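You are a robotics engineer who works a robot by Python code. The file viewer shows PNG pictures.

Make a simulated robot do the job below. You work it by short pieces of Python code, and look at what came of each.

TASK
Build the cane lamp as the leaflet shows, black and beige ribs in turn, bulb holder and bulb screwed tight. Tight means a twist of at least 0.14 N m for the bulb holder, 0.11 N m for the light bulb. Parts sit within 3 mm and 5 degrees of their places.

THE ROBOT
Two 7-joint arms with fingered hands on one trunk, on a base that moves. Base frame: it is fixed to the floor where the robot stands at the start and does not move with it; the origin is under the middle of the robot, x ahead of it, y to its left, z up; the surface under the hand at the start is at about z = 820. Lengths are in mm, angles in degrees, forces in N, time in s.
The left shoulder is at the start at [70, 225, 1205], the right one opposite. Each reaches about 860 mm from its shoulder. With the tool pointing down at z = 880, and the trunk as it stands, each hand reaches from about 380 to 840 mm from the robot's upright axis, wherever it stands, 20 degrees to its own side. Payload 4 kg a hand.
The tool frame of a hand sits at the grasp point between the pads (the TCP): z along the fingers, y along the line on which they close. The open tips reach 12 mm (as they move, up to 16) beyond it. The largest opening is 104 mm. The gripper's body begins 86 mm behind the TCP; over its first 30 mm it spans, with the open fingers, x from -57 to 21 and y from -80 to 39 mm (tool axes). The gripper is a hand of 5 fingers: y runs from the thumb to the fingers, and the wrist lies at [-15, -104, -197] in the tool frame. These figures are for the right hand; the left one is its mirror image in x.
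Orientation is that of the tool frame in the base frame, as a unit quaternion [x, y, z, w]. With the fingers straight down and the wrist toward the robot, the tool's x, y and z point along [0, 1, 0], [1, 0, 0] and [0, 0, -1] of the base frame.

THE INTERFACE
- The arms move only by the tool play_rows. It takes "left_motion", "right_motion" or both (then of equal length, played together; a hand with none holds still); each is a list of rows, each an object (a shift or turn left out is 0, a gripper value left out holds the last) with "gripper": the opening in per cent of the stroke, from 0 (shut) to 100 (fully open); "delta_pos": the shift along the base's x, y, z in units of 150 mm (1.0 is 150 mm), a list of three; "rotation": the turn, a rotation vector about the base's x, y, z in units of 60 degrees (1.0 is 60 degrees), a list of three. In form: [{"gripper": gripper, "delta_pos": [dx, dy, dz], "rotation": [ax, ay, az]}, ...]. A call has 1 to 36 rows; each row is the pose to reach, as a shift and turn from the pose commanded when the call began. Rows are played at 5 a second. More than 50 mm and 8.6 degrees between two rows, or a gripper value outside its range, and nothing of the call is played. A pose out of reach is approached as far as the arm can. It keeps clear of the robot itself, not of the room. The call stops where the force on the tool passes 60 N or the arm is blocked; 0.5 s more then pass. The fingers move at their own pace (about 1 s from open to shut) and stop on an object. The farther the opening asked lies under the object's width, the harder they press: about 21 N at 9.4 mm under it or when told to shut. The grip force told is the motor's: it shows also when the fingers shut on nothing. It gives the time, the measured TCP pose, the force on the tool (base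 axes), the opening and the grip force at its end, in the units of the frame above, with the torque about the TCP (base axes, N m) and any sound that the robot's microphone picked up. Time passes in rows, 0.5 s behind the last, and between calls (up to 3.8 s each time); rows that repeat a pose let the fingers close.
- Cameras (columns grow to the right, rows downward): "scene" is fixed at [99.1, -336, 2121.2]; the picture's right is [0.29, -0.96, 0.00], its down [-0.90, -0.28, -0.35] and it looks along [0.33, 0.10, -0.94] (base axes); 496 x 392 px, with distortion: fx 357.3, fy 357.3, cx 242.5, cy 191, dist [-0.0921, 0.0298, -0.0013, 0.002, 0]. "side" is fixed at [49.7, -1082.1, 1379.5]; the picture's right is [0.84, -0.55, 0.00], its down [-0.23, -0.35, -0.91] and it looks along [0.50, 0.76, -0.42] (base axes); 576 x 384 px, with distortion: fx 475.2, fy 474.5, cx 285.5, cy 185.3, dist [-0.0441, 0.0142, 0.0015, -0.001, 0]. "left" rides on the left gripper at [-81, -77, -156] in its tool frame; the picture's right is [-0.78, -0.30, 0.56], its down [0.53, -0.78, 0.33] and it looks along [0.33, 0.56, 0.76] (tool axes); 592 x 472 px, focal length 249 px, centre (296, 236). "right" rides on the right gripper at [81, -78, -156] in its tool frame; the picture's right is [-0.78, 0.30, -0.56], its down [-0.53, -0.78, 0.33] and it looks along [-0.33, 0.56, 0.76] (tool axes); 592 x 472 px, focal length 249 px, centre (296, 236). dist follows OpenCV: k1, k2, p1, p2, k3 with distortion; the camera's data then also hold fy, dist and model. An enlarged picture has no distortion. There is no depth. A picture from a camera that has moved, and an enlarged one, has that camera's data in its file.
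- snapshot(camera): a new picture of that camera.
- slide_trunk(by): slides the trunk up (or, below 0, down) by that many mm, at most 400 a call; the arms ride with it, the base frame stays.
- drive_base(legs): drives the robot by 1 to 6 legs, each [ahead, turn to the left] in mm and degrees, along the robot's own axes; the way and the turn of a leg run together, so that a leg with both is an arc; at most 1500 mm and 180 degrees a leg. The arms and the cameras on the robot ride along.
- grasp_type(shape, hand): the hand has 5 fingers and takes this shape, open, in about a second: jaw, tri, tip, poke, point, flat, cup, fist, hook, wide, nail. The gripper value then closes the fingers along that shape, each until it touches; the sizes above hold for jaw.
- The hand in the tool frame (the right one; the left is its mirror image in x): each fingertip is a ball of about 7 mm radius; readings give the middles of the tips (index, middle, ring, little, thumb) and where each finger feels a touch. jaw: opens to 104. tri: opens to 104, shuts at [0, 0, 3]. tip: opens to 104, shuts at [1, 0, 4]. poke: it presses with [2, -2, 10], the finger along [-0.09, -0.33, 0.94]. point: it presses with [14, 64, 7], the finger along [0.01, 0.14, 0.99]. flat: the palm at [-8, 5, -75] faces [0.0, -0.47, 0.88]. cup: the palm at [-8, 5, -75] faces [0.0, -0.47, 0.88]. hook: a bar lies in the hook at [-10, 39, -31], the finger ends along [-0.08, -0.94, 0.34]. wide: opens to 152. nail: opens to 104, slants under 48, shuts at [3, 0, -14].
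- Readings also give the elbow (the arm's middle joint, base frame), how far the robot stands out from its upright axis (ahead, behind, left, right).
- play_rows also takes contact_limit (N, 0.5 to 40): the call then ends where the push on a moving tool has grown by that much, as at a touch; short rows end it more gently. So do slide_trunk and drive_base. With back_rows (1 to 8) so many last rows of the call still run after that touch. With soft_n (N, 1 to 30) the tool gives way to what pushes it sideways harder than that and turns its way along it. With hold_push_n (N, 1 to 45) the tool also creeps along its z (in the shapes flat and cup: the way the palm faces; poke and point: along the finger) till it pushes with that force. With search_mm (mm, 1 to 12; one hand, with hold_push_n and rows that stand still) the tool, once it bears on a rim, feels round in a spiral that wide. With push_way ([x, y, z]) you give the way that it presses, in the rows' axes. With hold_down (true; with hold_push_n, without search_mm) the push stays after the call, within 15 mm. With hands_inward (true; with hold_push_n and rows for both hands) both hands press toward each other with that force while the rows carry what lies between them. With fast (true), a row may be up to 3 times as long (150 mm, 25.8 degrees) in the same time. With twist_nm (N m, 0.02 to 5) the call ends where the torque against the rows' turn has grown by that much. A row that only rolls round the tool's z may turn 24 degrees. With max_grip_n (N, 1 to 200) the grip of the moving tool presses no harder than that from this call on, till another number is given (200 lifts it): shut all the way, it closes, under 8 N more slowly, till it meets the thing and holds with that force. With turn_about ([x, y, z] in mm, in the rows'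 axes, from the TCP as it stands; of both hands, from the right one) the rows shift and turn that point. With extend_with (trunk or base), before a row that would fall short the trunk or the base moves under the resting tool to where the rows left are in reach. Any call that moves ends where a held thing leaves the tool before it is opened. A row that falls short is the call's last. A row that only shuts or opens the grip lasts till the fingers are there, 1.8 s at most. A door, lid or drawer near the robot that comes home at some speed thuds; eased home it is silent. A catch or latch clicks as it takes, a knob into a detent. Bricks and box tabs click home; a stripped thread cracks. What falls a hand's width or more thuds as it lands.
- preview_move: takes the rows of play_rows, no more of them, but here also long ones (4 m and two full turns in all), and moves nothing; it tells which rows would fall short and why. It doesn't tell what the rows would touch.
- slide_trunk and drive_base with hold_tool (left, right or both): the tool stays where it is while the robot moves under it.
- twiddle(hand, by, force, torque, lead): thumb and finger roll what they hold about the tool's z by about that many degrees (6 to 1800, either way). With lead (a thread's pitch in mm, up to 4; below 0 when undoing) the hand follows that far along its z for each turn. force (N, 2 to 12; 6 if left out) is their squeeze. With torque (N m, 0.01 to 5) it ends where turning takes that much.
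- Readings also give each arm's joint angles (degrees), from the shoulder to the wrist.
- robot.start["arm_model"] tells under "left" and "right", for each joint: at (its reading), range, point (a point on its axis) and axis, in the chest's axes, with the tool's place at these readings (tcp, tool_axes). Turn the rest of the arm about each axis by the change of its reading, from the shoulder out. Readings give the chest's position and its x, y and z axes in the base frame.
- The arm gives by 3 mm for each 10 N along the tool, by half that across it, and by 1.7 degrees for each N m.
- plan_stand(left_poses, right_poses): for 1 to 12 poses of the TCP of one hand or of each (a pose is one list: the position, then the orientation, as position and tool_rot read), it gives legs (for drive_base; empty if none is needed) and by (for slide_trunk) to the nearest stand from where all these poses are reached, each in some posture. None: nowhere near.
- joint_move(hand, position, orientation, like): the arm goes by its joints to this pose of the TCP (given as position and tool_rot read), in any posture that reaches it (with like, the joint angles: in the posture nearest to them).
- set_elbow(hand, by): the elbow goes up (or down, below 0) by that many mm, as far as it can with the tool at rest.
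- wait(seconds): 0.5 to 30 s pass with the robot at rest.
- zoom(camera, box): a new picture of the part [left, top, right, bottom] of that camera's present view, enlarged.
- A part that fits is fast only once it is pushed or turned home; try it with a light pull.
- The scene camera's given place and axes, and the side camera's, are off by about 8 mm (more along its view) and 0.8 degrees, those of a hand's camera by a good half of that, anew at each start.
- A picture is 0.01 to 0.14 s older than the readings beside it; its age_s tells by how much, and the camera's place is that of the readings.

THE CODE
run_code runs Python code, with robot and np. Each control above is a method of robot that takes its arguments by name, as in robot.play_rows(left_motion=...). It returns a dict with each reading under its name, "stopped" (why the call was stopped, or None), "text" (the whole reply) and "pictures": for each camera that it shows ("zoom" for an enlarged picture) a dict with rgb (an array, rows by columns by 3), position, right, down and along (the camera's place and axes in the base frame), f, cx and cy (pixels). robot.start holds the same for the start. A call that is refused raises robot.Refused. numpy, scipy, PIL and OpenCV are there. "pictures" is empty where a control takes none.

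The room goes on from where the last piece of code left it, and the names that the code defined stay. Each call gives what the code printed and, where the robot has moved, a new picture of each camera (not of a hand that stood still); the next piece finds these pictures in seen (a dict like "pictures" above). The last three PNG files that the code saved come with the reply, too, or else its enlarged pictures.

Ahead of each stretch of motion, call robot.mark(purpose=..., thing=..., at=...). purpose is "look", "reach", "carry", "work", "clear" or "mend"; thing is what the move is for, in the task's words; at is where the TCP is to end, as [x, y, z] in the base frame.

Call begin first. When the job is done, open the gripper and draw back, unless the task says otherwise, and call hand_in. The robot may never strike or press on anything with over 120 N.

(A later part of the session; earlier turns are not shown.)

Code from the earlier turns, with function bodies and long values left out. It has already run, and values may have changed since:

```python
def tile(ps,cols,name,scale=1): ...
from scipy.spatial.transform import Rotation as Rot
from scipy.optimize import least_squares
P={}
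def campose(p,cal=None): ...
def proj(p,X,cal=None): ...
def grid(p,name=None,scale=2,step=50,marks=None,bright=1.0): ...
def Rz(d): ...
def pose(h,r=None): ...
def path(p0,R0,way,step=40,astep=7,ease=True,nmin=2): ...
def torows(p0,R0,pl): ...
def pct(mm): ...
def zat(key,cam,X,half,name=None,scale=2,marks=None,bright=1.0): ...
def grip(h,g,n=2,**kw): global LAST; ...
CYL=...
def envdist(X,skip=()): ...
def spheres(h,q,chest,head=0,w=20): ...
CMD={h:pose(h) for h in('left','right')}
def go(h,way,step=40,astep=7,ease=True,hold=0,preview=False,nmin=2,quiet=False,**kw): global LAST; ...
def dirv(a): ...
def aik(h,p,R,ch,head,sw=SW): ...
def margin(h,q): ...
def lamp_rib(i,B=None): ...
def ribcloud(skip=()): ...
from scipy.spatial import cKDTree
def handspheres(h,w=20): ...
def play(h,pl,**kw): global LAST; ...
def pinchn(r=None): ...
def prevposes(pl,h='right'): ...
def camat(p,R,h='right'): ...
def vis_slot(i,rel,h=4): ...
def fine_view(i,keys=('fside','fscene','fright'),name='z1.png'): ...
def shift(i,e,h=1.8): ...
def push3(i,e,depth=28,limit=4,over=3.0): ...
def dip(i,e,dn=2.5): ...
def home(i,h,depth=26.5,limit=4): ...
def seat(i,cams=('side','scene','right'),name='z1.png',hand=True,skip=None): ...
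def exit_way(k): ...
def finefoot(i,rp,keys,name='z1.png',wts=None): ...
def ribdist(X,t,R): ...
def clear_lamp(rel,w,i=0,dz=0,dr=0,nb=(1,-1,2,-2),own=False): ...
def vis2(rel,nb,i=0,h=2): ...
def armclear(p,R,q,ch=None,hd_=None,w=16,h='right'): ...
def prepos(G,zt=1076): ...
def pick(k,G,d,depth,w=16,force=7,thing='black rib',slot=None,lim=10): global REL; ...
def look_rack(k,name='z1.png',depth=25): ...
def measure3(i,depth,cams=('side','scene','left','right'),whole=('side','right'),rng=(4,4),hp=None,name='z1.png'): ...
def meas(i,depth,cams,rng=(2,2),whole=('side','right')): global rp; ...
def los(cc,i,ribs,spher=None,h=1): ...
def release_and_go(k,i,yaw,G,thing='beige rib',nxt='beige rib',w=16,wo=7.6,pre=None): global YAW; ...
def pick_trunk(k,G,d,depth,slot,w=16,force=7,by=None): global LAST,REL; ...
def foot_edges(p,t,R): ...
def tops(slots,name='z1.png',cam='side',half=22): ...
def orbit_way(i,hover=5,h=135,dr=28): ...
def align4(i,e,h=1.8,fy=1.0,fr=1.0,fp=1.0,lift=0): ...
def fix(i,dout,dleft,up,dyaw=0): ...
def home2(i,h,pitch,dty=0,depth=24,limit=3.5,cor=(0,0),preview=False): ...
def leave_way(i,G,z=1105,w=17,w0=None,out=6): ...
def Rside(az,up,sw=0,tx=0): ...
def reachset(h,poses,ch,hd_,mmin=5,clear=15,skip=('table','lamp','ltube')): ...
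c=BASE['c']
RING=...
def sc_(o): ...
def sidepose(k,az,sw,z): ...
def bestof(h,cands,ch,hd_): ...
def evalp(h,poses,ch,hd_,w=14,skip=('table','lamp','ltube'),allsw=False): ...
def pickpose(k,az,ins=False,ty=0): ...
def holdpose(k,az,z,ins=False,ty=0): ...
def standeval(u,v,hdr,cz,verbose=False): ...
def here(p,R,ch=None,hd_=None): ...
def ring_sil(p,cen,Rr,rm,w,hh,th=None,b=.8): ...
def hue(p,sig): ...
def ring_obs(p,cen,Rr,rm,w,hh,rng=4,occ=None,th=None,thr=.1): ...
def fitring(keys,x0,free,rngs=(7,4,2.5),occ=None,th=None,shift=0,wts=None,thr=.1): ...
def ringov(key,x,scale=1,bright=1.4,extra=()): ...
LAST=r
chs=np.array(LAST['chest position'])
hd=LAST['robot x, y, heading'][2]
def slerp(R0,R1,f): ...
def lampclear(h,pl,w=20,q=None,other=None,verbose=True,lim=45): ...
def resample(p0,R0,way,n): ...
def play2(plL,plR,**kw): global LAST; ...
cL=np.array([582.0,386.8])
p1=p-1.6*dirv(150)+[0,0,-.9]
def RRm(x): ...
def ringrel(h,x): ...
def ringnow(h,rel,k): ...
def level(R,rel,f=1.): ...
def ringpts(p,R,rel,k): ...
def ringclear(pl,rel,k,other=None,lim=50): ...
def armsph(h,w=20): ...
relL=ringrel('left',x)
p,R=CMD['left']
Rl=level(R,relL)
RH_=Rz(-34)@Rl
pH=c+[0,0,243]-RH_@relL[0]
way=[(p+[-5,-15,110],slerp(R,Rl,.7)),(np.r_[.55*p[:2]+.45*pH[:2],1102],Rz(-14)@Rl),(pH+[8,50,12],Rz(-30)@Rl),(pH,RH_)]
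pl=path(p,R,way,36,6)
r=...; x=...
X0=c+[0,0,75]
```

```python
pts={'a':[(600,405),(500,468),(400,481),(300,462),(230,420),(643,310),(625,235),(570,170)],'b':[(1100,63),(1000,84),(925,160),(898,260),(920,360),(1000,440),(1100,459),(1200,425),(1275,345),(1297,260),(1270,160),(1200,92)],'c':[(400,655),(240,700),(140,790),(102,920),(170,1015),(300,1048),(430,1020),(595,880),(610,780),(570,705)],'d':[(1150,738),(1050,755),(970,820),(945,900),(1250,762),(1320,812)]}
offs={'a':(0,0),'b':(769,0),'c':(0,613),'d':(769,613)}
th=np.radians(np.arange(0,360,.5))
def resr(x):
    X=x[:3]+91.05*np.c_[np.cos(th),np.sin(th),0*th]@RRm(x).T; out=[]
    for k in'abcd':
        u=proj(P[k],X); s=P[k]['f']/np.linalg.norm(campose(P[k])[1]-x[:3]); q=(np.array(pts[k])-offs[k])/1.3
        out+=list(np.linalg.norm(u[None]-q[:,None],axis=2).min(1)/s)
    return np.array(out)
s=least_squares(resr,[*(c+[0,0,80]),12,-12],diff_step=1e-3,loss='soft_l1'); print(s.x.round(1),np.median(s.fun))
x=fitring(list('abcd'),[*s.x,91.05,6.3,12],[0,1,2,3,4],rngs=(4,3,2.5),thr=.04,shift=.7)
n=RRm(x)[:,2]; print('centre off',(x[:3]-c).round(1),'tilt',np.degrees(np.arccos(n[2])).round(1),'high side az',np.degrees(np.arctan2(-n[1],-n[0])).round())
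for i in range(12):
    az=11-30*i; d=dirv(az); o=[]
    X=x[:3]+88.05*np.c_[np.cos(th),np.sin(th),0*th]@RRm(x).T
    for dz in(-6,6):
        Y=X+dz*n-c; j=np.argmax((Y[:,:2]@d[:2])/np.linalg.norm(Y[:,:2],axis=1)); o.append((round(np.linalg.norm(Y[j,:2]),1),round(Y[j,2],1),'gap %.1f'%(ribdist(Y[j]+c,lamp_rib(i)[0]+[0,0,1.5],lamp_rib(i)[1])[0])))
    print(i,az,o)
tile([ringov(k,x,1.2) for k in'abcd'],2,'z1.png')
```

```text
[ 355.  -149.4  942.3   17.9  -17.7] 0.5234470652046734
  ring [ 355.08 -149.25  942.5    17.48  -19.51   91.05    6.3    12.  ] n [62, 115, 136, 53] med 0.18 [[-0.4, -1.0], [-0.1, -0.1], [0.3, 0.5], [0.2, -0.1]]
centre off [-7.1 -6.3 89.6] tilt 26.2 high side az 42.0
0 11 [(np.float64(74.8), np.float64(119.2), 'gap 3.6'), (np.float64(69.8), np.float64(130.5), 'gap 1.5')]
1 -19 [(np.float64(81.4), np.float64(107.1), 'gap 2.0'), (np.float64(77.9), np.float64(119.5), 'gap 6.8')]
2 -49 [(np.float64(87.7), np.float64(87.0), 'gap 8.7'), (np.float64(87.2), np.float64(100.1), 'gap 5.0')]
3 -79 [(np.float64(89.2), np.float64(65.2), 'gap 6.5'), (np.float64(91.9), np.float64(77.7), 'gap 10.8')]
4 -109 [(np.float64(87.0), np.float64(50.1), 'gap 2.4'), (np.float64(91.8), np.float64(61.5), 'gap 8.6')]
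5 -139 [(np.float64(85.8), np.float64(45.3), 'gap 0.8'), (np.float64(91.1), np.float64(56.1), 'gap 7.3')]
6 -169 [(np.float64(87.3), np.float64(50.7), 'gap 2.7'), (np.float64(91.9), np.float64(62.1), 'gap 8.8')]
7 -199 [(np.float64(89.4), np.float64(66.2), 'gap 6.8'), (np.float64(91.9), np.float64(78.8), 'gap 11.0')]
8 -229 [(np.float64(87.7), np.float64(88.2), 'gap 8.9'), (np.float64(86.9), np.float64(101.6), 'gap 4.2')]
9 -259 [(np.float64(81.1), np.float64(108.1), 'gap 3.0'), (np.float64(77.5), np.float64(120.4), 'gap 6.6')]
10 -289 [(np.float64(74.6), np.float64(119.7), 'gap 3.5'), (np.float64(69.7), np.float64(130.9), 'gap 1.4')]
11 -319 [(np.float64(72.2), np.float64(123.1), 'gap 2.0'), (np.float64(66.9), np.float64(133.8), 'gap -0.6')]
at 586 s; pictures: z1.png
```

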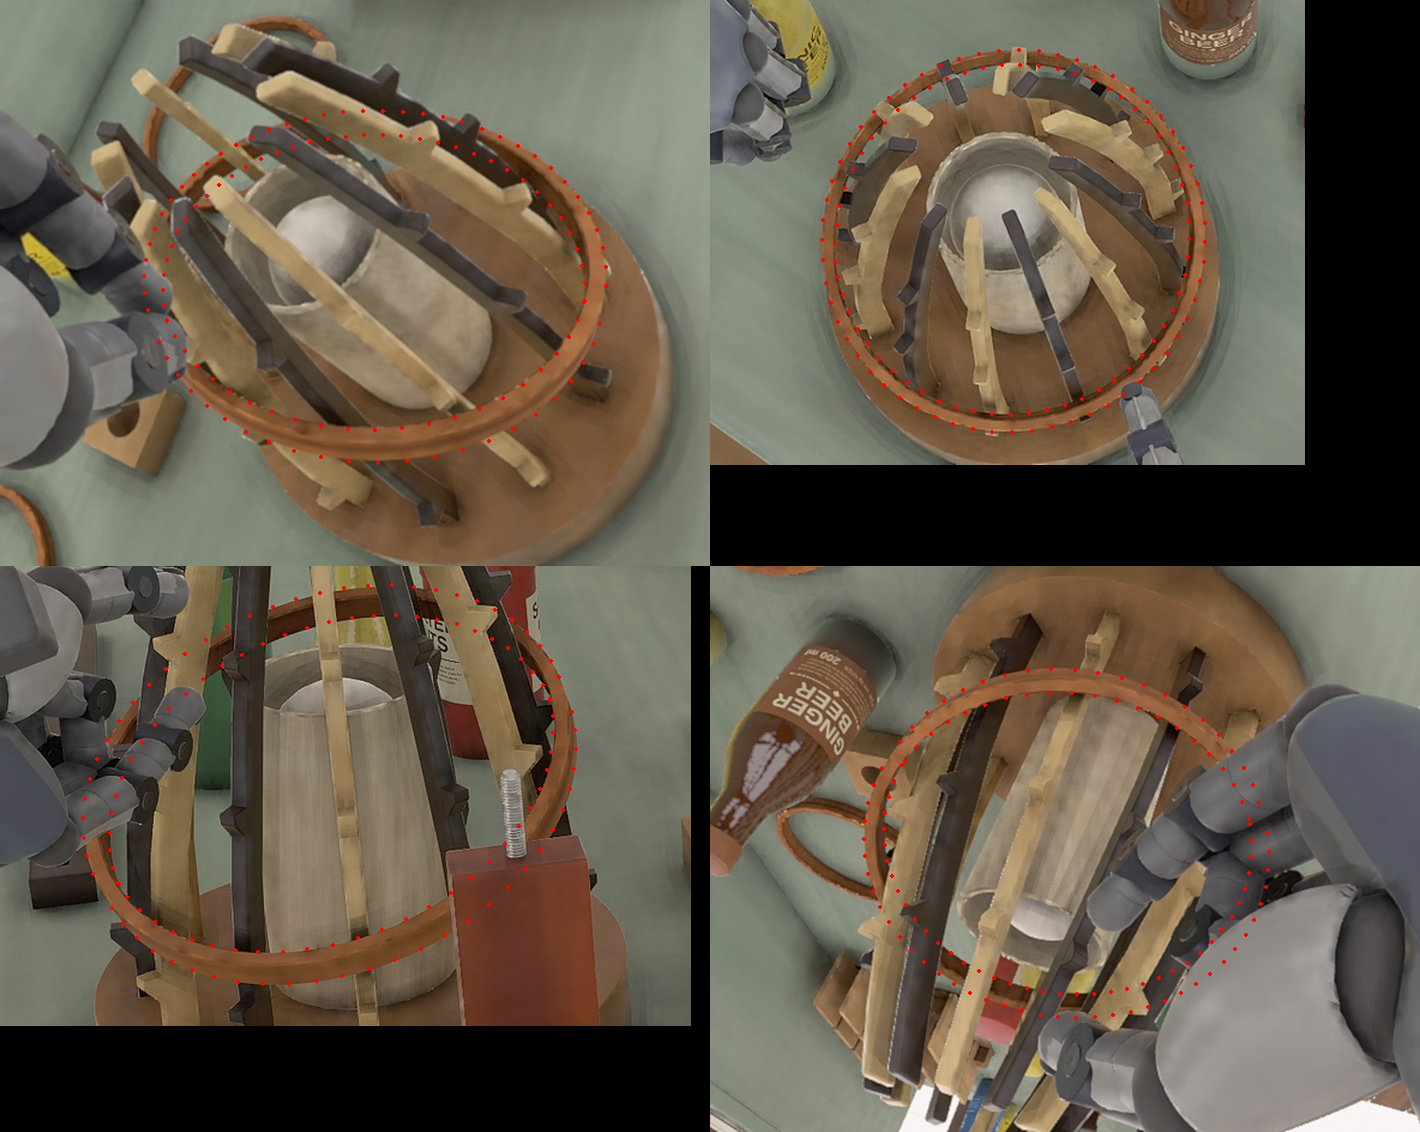

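```python
xT=x.copy(); n0=RRm(xT)[:,2]; print('tips in the left pinch were', ((np.array([[6.9,3.3],[-7.5,1.6]])-(relL[0][1:]-91.05*np.array([.976,.22])))@np.array([.22,-.976])).round(1),'mm above the mid-plane')
def wallat(x,az,k='L'):
    X=x[:3]+RING[k]['r']*np.c_[np.cos(th),np.sin(th),0*th]@RRm(x).T; Y=X-c; return X[np.argmax((Y[:,:2]@dirv(az)[:2])/np.linalg.norm(Y[:,:2],axis=1))]
def tilted(f):
    pv=c+dirv(42)*41+[0,0,105.5]; D=Rot.from_rotvec(-f*np.radians([xT[3],xT[4],0])).as_matrix(); return np.r_[pv+D@(xT[:3]-pv),(1-f)*xT[3],(1-f)*xT[4],xT[5:]]
for f in(0,.25,.5,.75,1): w_=wallat(tilted(f),-124)-c; print(f,np.linalg.norm(w_[:2]).round(1),w_[2].round(1))
RS_=Rside(-124,-1,-20); w0=wallat(xT,-124); p1=w0-RS_@[0,-.5,2.0]
way=[(p1-38*RS_[:,2]+[0,0,25],RS_,pct(27)),(p1-22*RS_[:,2],RS_,pct(27)),(p1,RS_,pct(27))]
pl=path(*CMD['right'],way[:2],25,5); pl+=path(*pl[-1][:2],way[2:],7,5); lampclear('right',pl,27); r=prevposes(pl+[(p1+[0,0,60],RS_,None),(p1-[0,0,15],RS_,None)],'right')
X,r_,n=handspheres('right',27); X=X@RS_.T+p1; Y=xT[:3]+91.05*np.c_[np.cos(th),np.sin(th),0*th]@RRm(xT).T; d=np.linalg.norm(X[:,None]-Y[None],axis=2).min(1)-r_-6.5; print(sorted(zip(d.round(1),n))[:5]); print(p1,CYL['lamp'])
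```

```text
tips in the left pinch were [6.8 5.3] mm above the mid-plane
0 91.4 50.6
0.25 96.7 65.9
0.5 100.2 81.6
0.75 101.9 97.5
1 101.9 113.5
   right ik 121 [ 12.  79. -88. 106.  77.  29. 152.] [((11.9, 'imid', 12), 'lamp'), ((12.5, 'ttip', 12), 'ribs'), ((42.6, 'cam', 12), 'postL'), ((44.7, 'ttip', 12), 'ltube'), ((44.9, 'palm', 6), 'crate')]
  preview: right hand would fall short: row 2, 3, 4, 5, 6, 7, 8, 9, 10, 11, 12, 13, 14, 15 (row 2: joint 3, 5 at its end (1 is at the shoulder); short by 10.0 mm and 0.0 degrees; another posture of the arm reaches the last pose; with extend_with the robot looks for a place from which the rows are in reach)
[(np.float64(4.9), 'ttip'), (np.float64(7.3), 'itip'), (np.float64(13.7), 'mdip'), (np.float64(14.2), 'tIP'), (np.float64(15.8), 'idip')]
[ 309.31 -219.86  903.03] (array([ 362.2 , -143.  ,  852.91]), 108, 853)
at 586 s; pictures: scene, side
```

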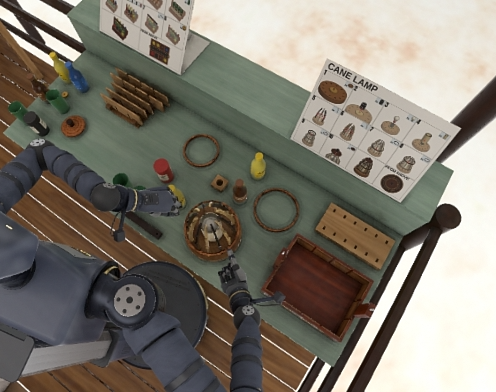

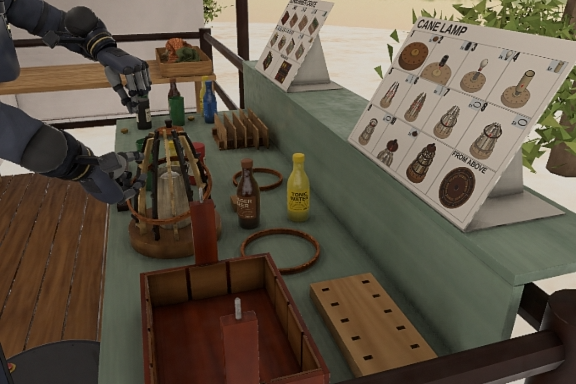

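```python
def branches(h,p,R,ch=None,sw=np.arange(-30,200,5.)):
    o=aik(h,p,R,chs if ch is None else ch,hd,sw)
    if o is None: return None
    A=o[0]; B=A.copy(); wrap=lambda a:(a+180)%360-180; B[:,0]=wrap(A[:,0]+180); B[:,1]=180-A[:,1]; B[:,2]=wrap(A[:,2]+180); return sw,A,B,o[1]
print(LAST['right_joint angles'])
sw_,A,B,E=branches('right',*pose('right'))
for j in range(14,len(sw_),2): print(sw_[j],A[j].round(),round(margin('right',A[j])),B[j][:3].round(),round(margin('right',B[j])),E[j].round())
for dz in(0,-60,-120):
  for s in(-20,-10,0):
    out=[]
    for z,rr in((35,91),(50,91),(112,102)):
        Rk=Rside(-124,-1,s); sw_,A,B,E=branches('right',c+rr*dirv(-124)+[0,0,z],Rk,chs+[0,0,dz]); m=np.nan_to_num(margin('right',B),nan=-99); j=m.argmax(); out.append((round(m[j]),sw_[j],B[j].round().tolist()))
    print(dz,s,out)
```

```text
[86.6, 123.9, -139.9, 128.3, 146.9, -15.7, 73.0]
40.0 [-35.   1.  54. 128.  80. -89. 110.] 16 [ 145.  179. -126.] -32 [-117. -141. 1086.]
50.0 [-42.   7.  49. 128.  84. -80. 111.] 16 [ 138.  173. -131.] -26 [-147. -170. 1111.]
60.0 [-48.  13.  46. 128.  88. -71. 111.] 16 [ 132.  167. -134.] -20 [-169. -202. 1140.]
70.0 [-54.  19.  43. 128.  91. -62. 112.] 12 [ 126.  161. -137.] -14 [-184. -235. 1172.]
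80.0 [-61.  26.  40. 128.  96. -52. 111.] 5 [ 119.  154. -140.] -7 [-190. -269. 1207.]
90.0 [-67.  32.  38. 128. 101. -43. 109.] -1 [ 113.  148. -142.] -1 [-188. -302. 1242.]
100.0 [-74.  39.  37. 128. 107. -34. 106.] -8 [ 106.  141. -143.] 4 [-178. -333. 1278.]
110.0 [-81.  46.  37. 128. 117. -26.  99.] -15 [  99.  134. -143.] 4 [-159. -362. 1312.]
120.0 [-89.  53.  39. 128. 135. -18.  84.] -23 [  91.  127. -141.] 6 [-134. -388. 1345.]
130.0 [-99.  60.  42. 128. 167. -14.  55.] -33 [  81.  120. -138.] -3 [-101. -409. 1374.]
140.0 [-113.   66.   50.  128. -152.  -15.   17.] -47 [  67.  114. -130.] 12 [ -63. -426. 1399.]
150.0 [-133.   71.   63.  128. -127.  -21.   -6.] -67 [  47.  109. -117.] 16 [ -21. -437. 1419.]
160.0 [-160.   73.   85.  128. -113.  -29.  -17.] -94 [ 20. 107. -95.] 16 [  25. -442. 1434.]
170.0 [ 170.   72.  108.  128. -105.  -38.  -23.] 0 [-10. 108. -72.] 16 [  73. -442. 1444.]
180.0 [147.  68. 125. 128. -99. -47. -25.] 16 [-33. 112. -55.] 16 [ 121. -436. 1447.]
190.0 [131.  63. 135. 128. -94. -56. -27.] 12 [-49. 117. -45.] 16 [ 168. -424. 1444.]
0 -20 [(13, np.float64(140.0), [157.0, 107.0, 133.0, 103.0, -120.0, -20.0, -18.0]), (8, np.float64(140.0), [152.0, 105.0, 139.0, 106.0, -118.0, -19.0, -19.0]), (-4, np.float64(155.0), [-70.0, 91.0, -5.0, 117.0, -101.0, -28.0, -28.0])]
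0 -10 [(4, np.float64(140.0), [166.0, 105.0, 126.0, 99.0, -149.0, -22.0, 8.0]), (8, np.float64(140.0), [162.0, 103.0, 131.0, 102.0, -148.0, -21.0, 8.0]), (32, np.float64(150.0), [12.0, 91.0, -83.0, 112.0, -131.0, -24.0, -3.0])]
0 0 [(-2, np.float64(125.0), [154.0, 111.0, 149.0, 94.0, 161.0, -28.0, 48.0]), (-7, np.float64(130.0), [156.0, 106.0, 145.0, 97.0, 171.0, -27.0, 41.0]), (3, np.float64(145.0), [46.0, 90.0, -112.0, 107.0, -161.0, -27.0, 21.0])]
-60 -20 [(-3, np.float64(145.0), [140.0, 97.0, 150.0, 115.0, -105.0, -21.0, -28.0]), (12, np.float64(150.0), [152.0, 92.0, 135.0, 117.0, -99.0, -25.0, -31.0]), (17, np.float64(145.0), [49.0, 102.0, -116.0, 127.0, -109.0, -18.0, -21.0])]
-60 -10 [(13, np.float64(145.0), [157.0, 94.0, 134.0, 110.0, -135.0, -21.0, -1.0]), (-8, np.float64(65.0), [138.0, 155.0, -153.0, 113.0, 89.0, -61.0, 101.0]), (22, np.float64(150.0), [10.0, 101.0, -78.0, 122.0, -132.0, -24.0, 0.0])]
-60 0 [(-4, np.float64(140.0), [161.0, 94.0, 135.0, 105.0, -168.0, -25.0, 27.0]), (-6, np.float64(60.0), [144.0, 153.0, -152.0, 108.0, 90.0, -72.0, 95.0]), (27, np.float64(160.0), [-33.0, 107.0, -40.0, 117.0, -135.0, -34.0, 3.0])]
-120 -20 [(19, np.float64(145.0), [54.0, 97.0, -122.0, 125.0, -101.0, -19.0, -29.0]), (17, np.float64(140.0), [64.0, 102.0, -129.0, 127.0, -107.0, -15.0, -24.0]), (9, np.float64(100.0), [103.0, 133.0, -138.0, 135.0, 101.0, -29.0, 122.0])]
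-120 -10 [(24, np.float64(145.0), [29.0, 97.0, -95.0, 120.0, -135.0, -20.0, 2.0]), (22, np.float64(145.0), [24.0, 99.0, -90.0, 122.0, -135.0, -20.0, 3.0]), (14, np.float64(110.0), [92.0, 122.0, -131.0, 130.0, 125.0, -29.0, 99.0])]
-120 0 [(26, np.float64(155.0), [-38.0, 103.0, -33.0, 115.0, -138.0, -30.0, 6.0]), (27, np.float64(160.0), [-39.0, 108.0, -34.0, 117.0, -131.0, -33.0, 1.0]), (20, np.float64(115.0), [84.0, 115.0, -124.0, 124.0, 139.0, -35.0, 84.0])]
at 586 s; pictures: none, as the robot has not moved
```

```python
def pv(h,pl):
    if len(pl)>36: pl=[pl[int(i)] for i in np.linspace(0,len(pl)-1,36).round()]
    return robot.preview_move(**{h+'_motion':torows(*CMD[h],pl)})['text'].split('\n')[0]
p0,R0=CMD['right']
for s_end in(-20,-14):
  Re=Rside(-124,-1,s_end); p1=w0-Re@[0,-.5,2.0]
  for s1 in(-35,-20,-10,0,10):
    for tx in(0,-15,15):
        Rv=Rside(-124,-1,s1,tx); via=wallat(tilted(1),-124)-45*Rv[:,2]+[0,0,20]
        way=[(via,Rv),(p1-25*Re[:,2],Re),(p1,Re),(p1+[0,0,63]+11*dirv(-124),Re),(p1+[0,0,-15],Re)]
        s=pv('right',path(p0,R0,way,15,4)); print(s_end,s1,tx,s[:130])
```

```text
-20 -35 0 right hand would fall short: row 2, 3, 4, 5, 6, 7, 8, 9, 10, 11, 12, 13, 14, 15, 16, 17, 18, 19, 20, 21, 22, 23 (row 2: joint 3 at
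-20 -35 -15 every row is in reach
-20 -35 15 right hand would fall short: row 2, 3, 4, 5, 6, 7, 8, 9, 10, 11, 12, 13, 14, 15, 16, 17, 18, 19, 20, 21, 22, 23, 24 (row 2: joint 
-20 -20 0 right hand would fall short: row 3, 4, 5, 6, 7, 8, 9, 10, 11, 12, 13, 14, 15, 16, 17, 18, 19, 20, 21, 22, 23 (row 3: joint 3, 5 at
-20 -20 -15 every row is in reach
-20 -20 15 right hand would fall short: row 2, 3, 4, 5, 6, 7, 8, 9, 10, 11, 12, 13, 14, 15, 16, 17, 18, 19, 20, 21, 22, 23 (row 2: joint 3, 5
-20 -10 0 right hand would fall short: row 4, 5, 6, 7, 8, 9, 10, 11, 12, 13, 14, 15, 16, 17, 18, 19, 20, 21, 22, 23 (row 4: joint 3, 5 at it
-20 -10 -15 right hand would fall short: row 8, 9, 10, 11, 12, 13, 14, 15, 16, 17, 18, 19, 20, 21, 22, 23, 24 (row 8: joint 3, 5 at its end (1
-20 -10 15 right hand would fall short: row 3, 4, 5, 6, 7, 8, 9, 10, 11, 12, 13, 14, 15, 16, 17, 18, 19, 20, 21, 22, 23 (row 3: joint 2, 3 at
-20 0 0 right hand would fall short: row 7, 8, 9, 10, 11, 12, 13, 14, 15, 16, 17, 18, 19, 20, 21, 22, 23, 24 (row 7: joint 2, 3 at its end
-20 0 -15 right hand would fall short: row 10, 11, 12, 13, 14, 15, 16, 17, 18, 19, 20, 21, 22, 23, 24, 25, 26 (row 10: joint 3, 5 at its end
-20 0 15 right hand would fall short: row 5, 6, 7, 8, 9, 10, 11, 12, 13, 14, 15, 16, 17, 18, 19, 20, 21, 22, 23, 24, 25, 26 (row 5: joint 2
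-20 10 0 right hand would fall short: row 9, 10, 11, 12, 13, 14, 15, 16, 17, 18, 19, 20, 21, 22, 23, 24, 25, 26, 27, 28 (row 9: joint 3, 5 
-20 10 -15 right hand would fall short: row 13, 14, 15, 16, 17, 18, 19, 20, 21, 22, 23, 24, 25, 26, 27, 28, 29, 30 (row 13: joint 3, 5 at its
-20 10 15 right hand would fall short: row 7, 8, 9, 10, 11, 12, 13, 14, 15, 16, 17, 18, 19, 20, 21, 22, 23, 24, 25, 26, 27, 28, 29, 30 (row 
-14 -35 0 right hand would fall short: row 2, 3, 4, 5, 6, 7, 8, 9, 10, 11, 12, 13, 14, 15, 16, 17, 18, 19, 20, 21, 22, 23 (row 2: joint 3 at
-14 -35 -15 every row is in reach
-14 -35 15 right hand would fall short: row 2, 3, 4, 5, 6, 7, 8, 9, 10, 11, 12, 13, 14, 15, 16, 17, 18, 19, 20, 21, 22, 23, 24, 25 (row 2: jo
-14 -20 0 right hand would fall short: row 3, 4, 5, 6, 7, 8, 9, 10, 11, 12, 13, 14, 15, 16, 17, 18, 19, 20, 21, 22, 23 (row 3: joint 3, 5 at
-14 -20 -15 every row is in reach
-14 -20 15 right hand would fall short: row 2, 3, 4, 5, 6, 7, 8, 9, 10, 11, 12, 13, 14, 15, 16, 17, 18, 19, 20, 21, 22, 23 (row 2: joint 3, 5
-14 -10 0 right hand would fall short: row 4, 5, 6, 7, 8, 9, 10, 11, 12, 13, 14, 15, 16, 17, 18, 19, 20, 21, 22, 23 (row 4: joint 3, 5 at it
-14 -10 -15 right hand would fall short: row 8, 9, 10, 11, 12, 13, 14, 15, 16, 17, 18, 19, 20, 21, 22, 23, 24 (row 8: joint 3, 5 at its end (1
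-14 -10 15 right hand would fall short: row 3, 4, 5, 6, 7, 8, 9, 10, 11, 12, 13, 14, 15, 16, 17, 18, 19, 20, 21, 22, 23 (row 3: joint 2, 3 at
-14 0 0 right hand would fall short: row 7, 8, 9, 10, 11, 12, 13, 14, 15, 16, 17, 18, 19, 20, 21, 22, 23, 24 (row 7: joint 2, 3 at its end
-14 0 -15 right hand would fall short: row 10, 11, 12, 13, 14, 15, 16, 17, 18, 19, 20, 21, 22, 23, 24, 25, 26 (row 10: joint 3, 5 at its end
-14 0 15 right hand would fall short: row 5, 6, 7, 8, 9, 10, 11, 12, 13, 14, 15, 16, 17, 18, 19, 20, 21, 22, 23, 24, 25 (row 5: joint 2, 3 
-14 10 0 right hand would fall short: row 9, 10, 11, 12, 13, 14, 15, 16, 17, 18, 19, 20, 21, 22, 23, 24, 25, 26, 27 (row 9: joint 3, 5 at i
-14 10 -15 right hand would fall short: row 13, 14, 15, 16, 17, 18, 19, 20, 21, 22, 23, 24, 25, 26, 27, 28, 29 (row 13: joint 3, 5 at its end
-14 10 15 right hand would fall short: row 7, 8, 9, 10, 11, 12, 13, 14, 15, 16, 17, 18, 19, 20, 21, 22, 23, 24, 25, 26, 27, 28, 29 (row 7: j
at 586 s; pictures: scene, side
```

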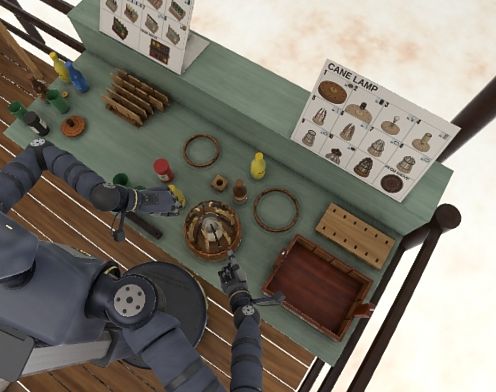

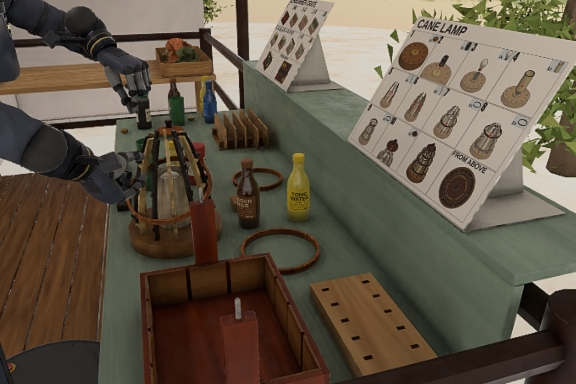

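```python
Re=Rside(-124,-1,-20); p1=w0-Re@[0,-.5,2.0]; Rv=Rside(-124,-1,-20,-15); via=wallat(tilted(1),-124)-45*Re[:,2]+[0,0,20]
way=[(via,Rv,pct(27)),(p1-27*Re[:,2],Re,pct(27))]; pl=path(*CMD['right'],way,16,4); print(len(pl))
s=pv('right',pl+path(*pl[-1][:2],[(p1,Re),(p1+[0,0,63]+11*dirv(-124),Re),(p1+[0,0,-15],Re)],15,4)); print(s)
if s.startswith('every'):
    robot.mark(purpose='mend',thing='large ring',at=p1.tolist())
    r=play('right',pl); print(r['right_joint angles'],r['right_elbow'],r['chest position'])
    zat('d','right',w0,90,None); zat('c','side',w0,40,None); zat('b','scene',w0,30,None); zat('a','left',w0,70,None)
    p,R=pose('right'); T_=(np.array(r['right_fingertips'])@R.T+p)[[0,4]]
    tile([ringov(k,xT,1.2,extra=[T_]) for k in'abcd'],2,'z1.png')
```

```text
11
every row is in reach
right t 589.7 p [ 287.4 -236.6  902.8] yaw -173.3 z [ 0.81  0.59 -0.  ] F [0.3, 0.9, 0.3] M [0.01, 0.03, -0.01] w 27.4 gf 0.0 stop: None
   | right joints allow a turn about the tool's z of: [10.0, -360.0]
[43.1, 80.4, -126.5, 106.4, 79.0, 37.4, 152.9] [91.8, -445.3, 1300.5] [-0.2, 104.0, 1359.9]
at 590 s; pictures: scene, right, side, z1.png
```

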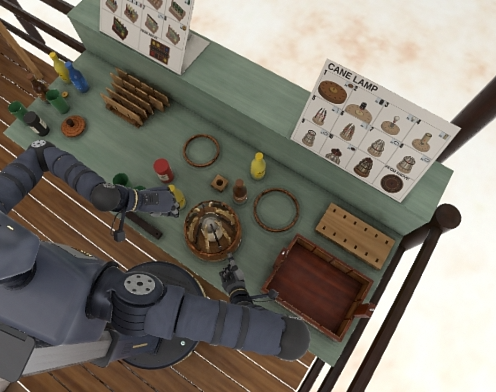

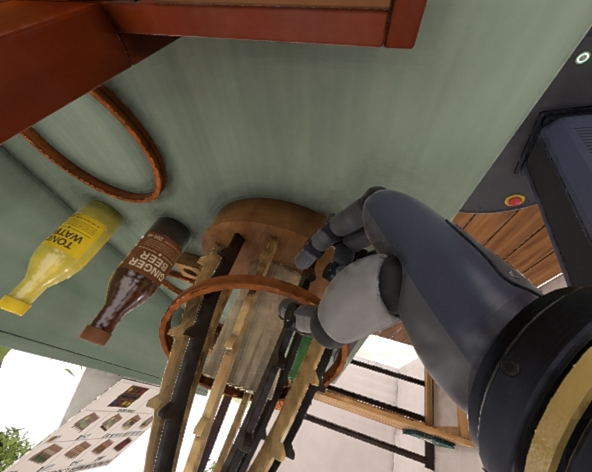

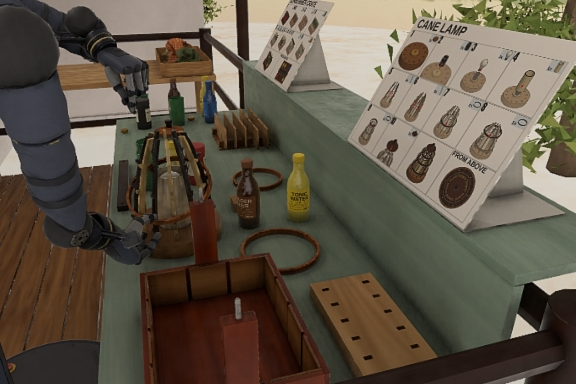

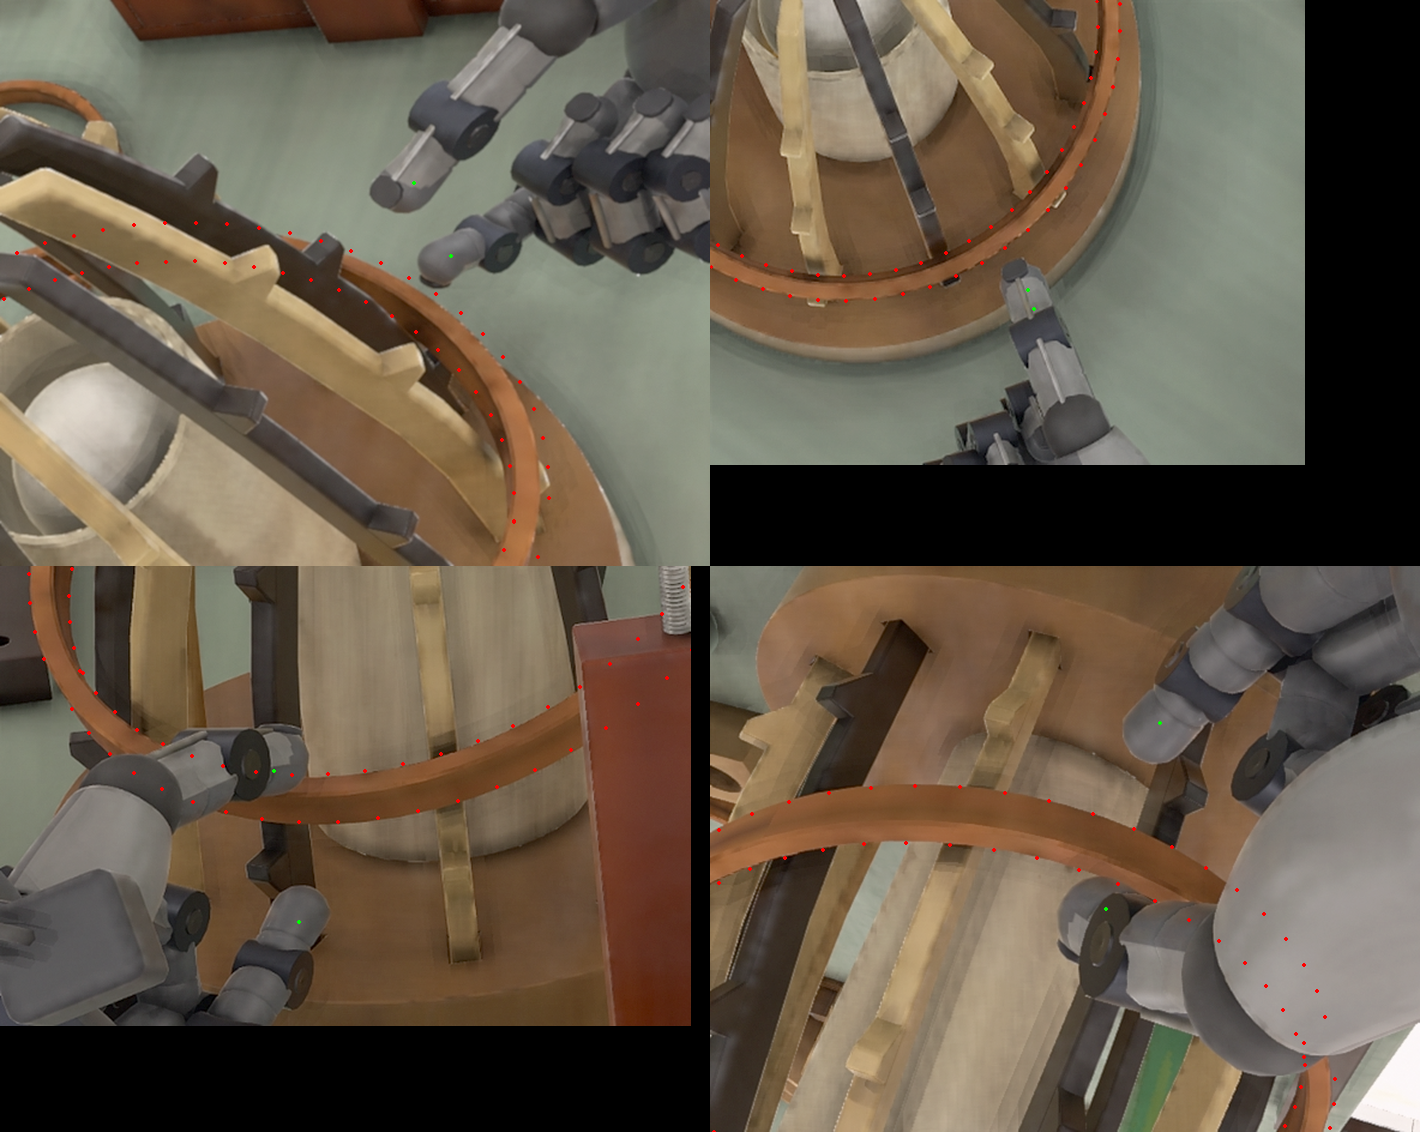

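```python
ti=np.array(LAST['right_fingertips'][0]); ti=np.array([.8,20.5,4.]) if abs(ti[1]-20.5)>3 else ti; print(ti,LAST['right_fingertips'][4])
def ballpose(f,bias,dz=0):
    xx=tilted(f); return wallat(xx,-124)-13*RRm(xx)[:,2]-bias*dirv(-124)+[0,0,dz]-Re@ti
way=[(ballpose(0,1,-9),Re,None),(ballpose(0,1,-1),Re,None)]+[(ballpose(f,1+f),Re,None) for f in(.15,.3,.5,.75,.97)]
pl=path(*CMD['right'],way[:1],7,4,ease=False); pl+=path(*pl[-1][:2],way[1:],4.5,4); print(len(pl)); s=pv('right',pl); print(s)
if s.startswith('every'):
    r=play('right',pl,contact_limit=3.5); print(r['right_joint angles'])
    x0=tilted(.97); zat('a','left',x0[:3],110,None); zat('b','scene',x0[:3],42,None); zat('c','side',x0[:3],60,None); zat('d','right',x0[:3],135,None)
    x=fitring(list('abcd'),x0,[0,1,2,3,4],rngs=(7,4,3,2.5),thr=.04,shift=.7); print((x[:3]-c).round(1))
    p,R=pose('right'); T_=(np.array(r['right_fingertips'])@R.T+p)[[0,4]]
    tile([ringov(k,x,1.2,extra=[T_]) for k in'abcd'],2,'z1.png')
```

```text
[ 0.9 19.5  4.2] [-0.2, -21.3, 3.5]
23
every row is in reach
right t 595.0 p [ 303.3 -227.3  971.4] yaw 108.1 z [0.81 0.59 0.  ] F [0.6, -0.5, 0.1] M [-0.02, 0.04, 0.01] w 27.4 gf 0.1 stop: None
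   | right joints allow a turn about the tool's z of: [0.0, -340.0]
[46.9, 91.9, -120.7, 118.9, 77.4, 26.2, 152.3]
  ring [ 353.95 -152.73  964.36    0.85   -1.01   91.05    6.3    12.  ] n [122, 118, 161, 92] med 0.23 [[-1.5, -0.2], [0.3, 0.6], [-0.1, 0.4], [0.6, 0.1]]
[ -8.3  -9.7 111.4]
at 595 s; pictures: scene, right, side, z1.png
```

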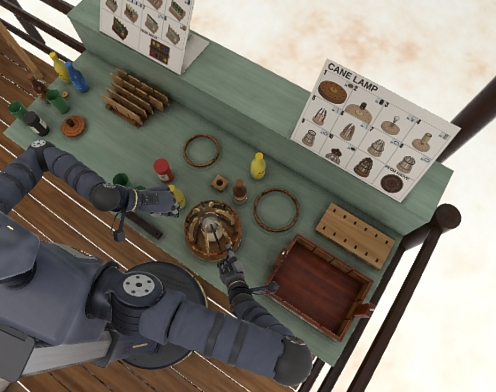

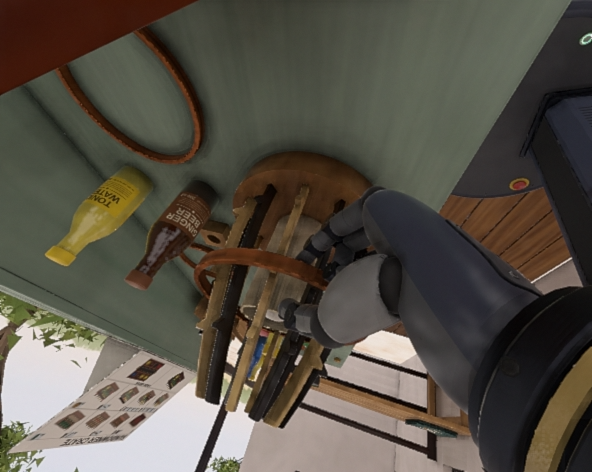

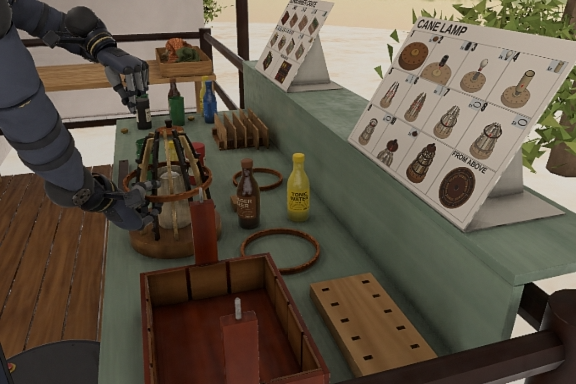

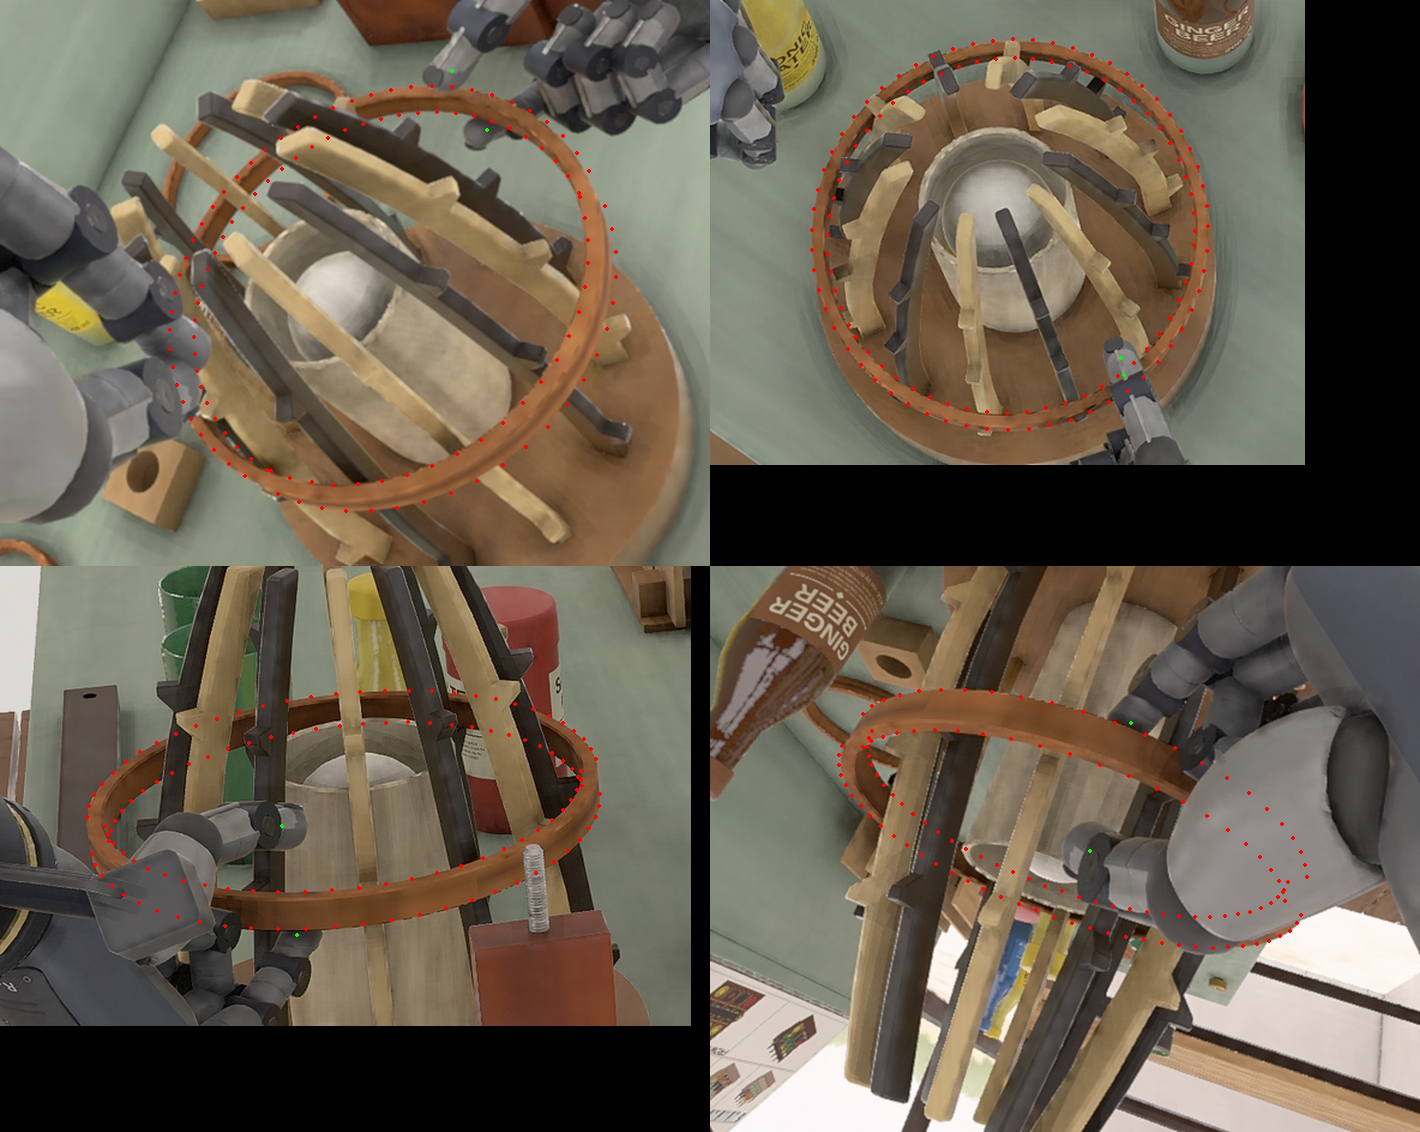

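```python
def wall_in_tool(h,x,k):
    p,R=pose(h); Y=(x[:3]+RING[k]['r']*np.c_[np.cos(th),np.sin(th),0*th]@RRm(x).T-p)@R; j=np.argmin(np.abs(Y[:,0]-.5)+1e3*(np.linalg.norm(Y,axis=1)>45)); return Y[j]
print('all',wall_in_tool('right',x,'L').round(1))
xd=fitring(['d'],x,[0,1,2,3,4],rngs=(3,2.5),thr=.04); print('right cam',wall_in_tool('right',xd,'L').round(1))
xd=fitring(['b','c'],x,[0,1,2,3,4],rngs=(3,2.5),thr=.04); print('fixed cams',wall_in_tool('right',xd,'L').round(1))
print(LAST['right_fingertips'],pose('right')[0]-CMD['right'][0])
p,R=pose('right'); T_=(np.array(LAST['right_fingertips'])@R.T+p)[[0,4]]
zat('e','right',T_.mean(0),50,None); zat('f','left',T_.mean(0),49,None); zat('g','scene',T_.mean(0),14,None)
tile([ringov(k,x,1.,extra=[T_]) for k in'efg'],3,'z1.png')
```

```text
all [ 0.6  9.1 -0.7]
  ring [ 353.36 -152.48  964.23    0.74   -1.     91.05    6.3    12.  ] n [87] med 0.23 
right cam [ 0.8  9.  -0.8]
  ring [ 353.56 -153.19  964.19    0.9    -1.04   91.05    6.3    12.  ] n [117, 156] med 0.21 
fixed cams [ 0.7  9.3 -1.3]
[[-0.1, 21.0, 4.2], [-9.4, -3.3, -46.8], [-24.7, -6.6, -55.5], [-35.6, -8.0, -62.4], [-0.2, -21.3, 3.5]] [0.42 0.31 0.28]
at 595 s; pictures: z1.png
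```

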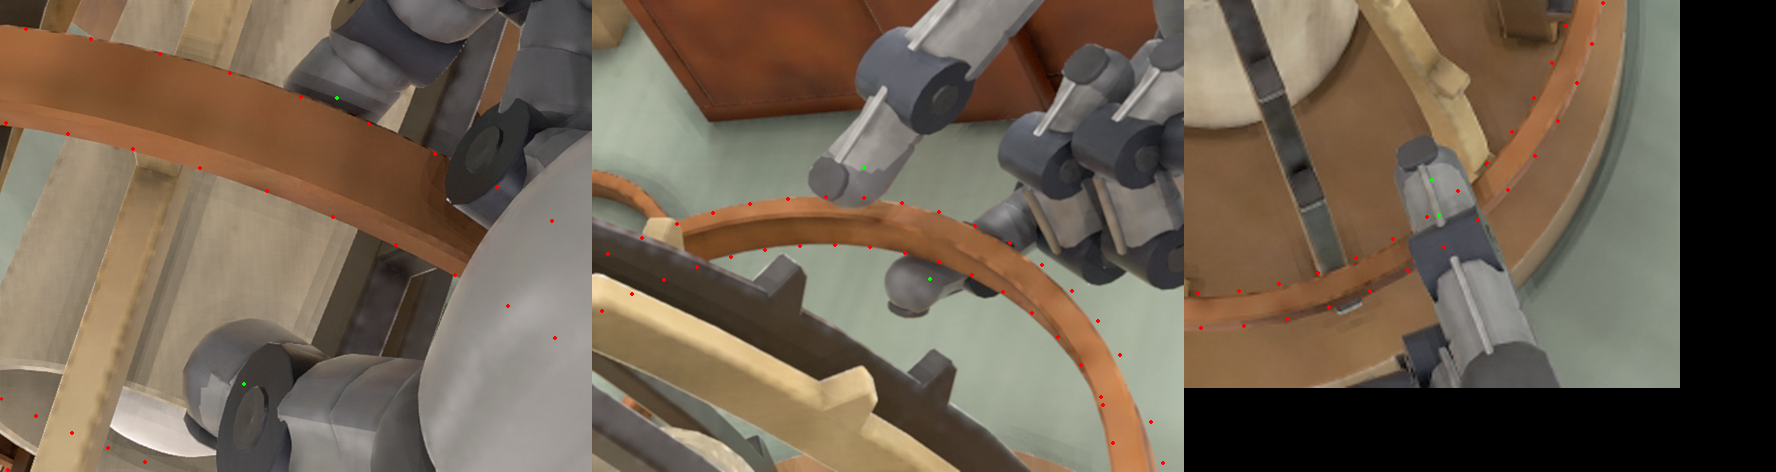

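```python
p,R=CMD['right']; p1=p-3.9*R[:,2]; dn=np.array([0,0,-1.])
pl=[(p-2*R[:,2],R,None),(p1,R,None),(p1+1.5*dn,R,pct(20)),(p1+4.5*dn,R,pct(14)),(p1+7*dn,R,0),(p1+7.5*dn,R,0),(p1+7.5*dn,R,0),(p1+7.5*dn,R,0)]
r=play('right',pl,max_grip_n=12); pinchn(); print(r['right_joint angles'])
def lookring(x0,k,cams='abcd',rngs=(7,4,3,2.5),h=None,name='z1.png',sc=1.2):
    cm={'a':('left',110),'b':('scene',42),'c':('side',60),'d':('right',135)}
    for q in cams: zat(q,cm[q][0],x0[:3],cm[q][1],None)
    x=fitring(list(cams),x0,[0,1,2,3,4],rngs=rngs,thr=.04,shift=.7); ex=[]
    print('  centre from the lamp axis',(x[:3]-c).round(1),'seat %.1f'%(RING[k]['z']+6))
    if h: p,R=pose(h); ex=[(np.array(LAST[h+'_fingertips'])@R.T+p)[[0,4]]]; print('  wall in the tool',wall_in_tool(h,x,k).round(1))
    tile([ringov(q,x,sc,extra=ex) for q in cams],2,name); return x
x=lookring(x,'L',h='right')
```

```text
right t 597.1 p [ 299.9 -229.8  964.4] yaw 108.1 z [0.81 0.59 0.  ] F [-0.3, 0.7, 1.0] M [0.02, 0.02, -0.02] w 8.3 gf 11.5 stop: None
   | right_mean force: [0.27, -0.29, -0.23]
   | right_touch: [[1.0, 4.9, 4.0], -, -, -, [0.5, -8.3, 2.7]]
   | right joints allow a turn about the tool's z of: [0.0, -340.0]
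  tips [ 1.6 10.6  4.6] [  0.  -12.9   2.5] normal [0.07 0.99 0.09]
[46.1, 90.9, -121.2, 117.5, 77.0, 27.7, 152.7]
  ring [ 353.53 -152.04  966.18   -0.16   -2.07   91.05    6.3    12.  ] n [109, 119, 161, 105] med 0.20 [[-1.9, 0.3], [-0.0, 0.0], [0.0, 0.2], [-0.3, -0.8]]
  centre from the lamp axis [ -8.7  -9.  113.3] seat 36.2
  wall in the tool [ 0.5 -0.2  3.8]
at 597 s; pictures: scene, right, side, z1.png
```

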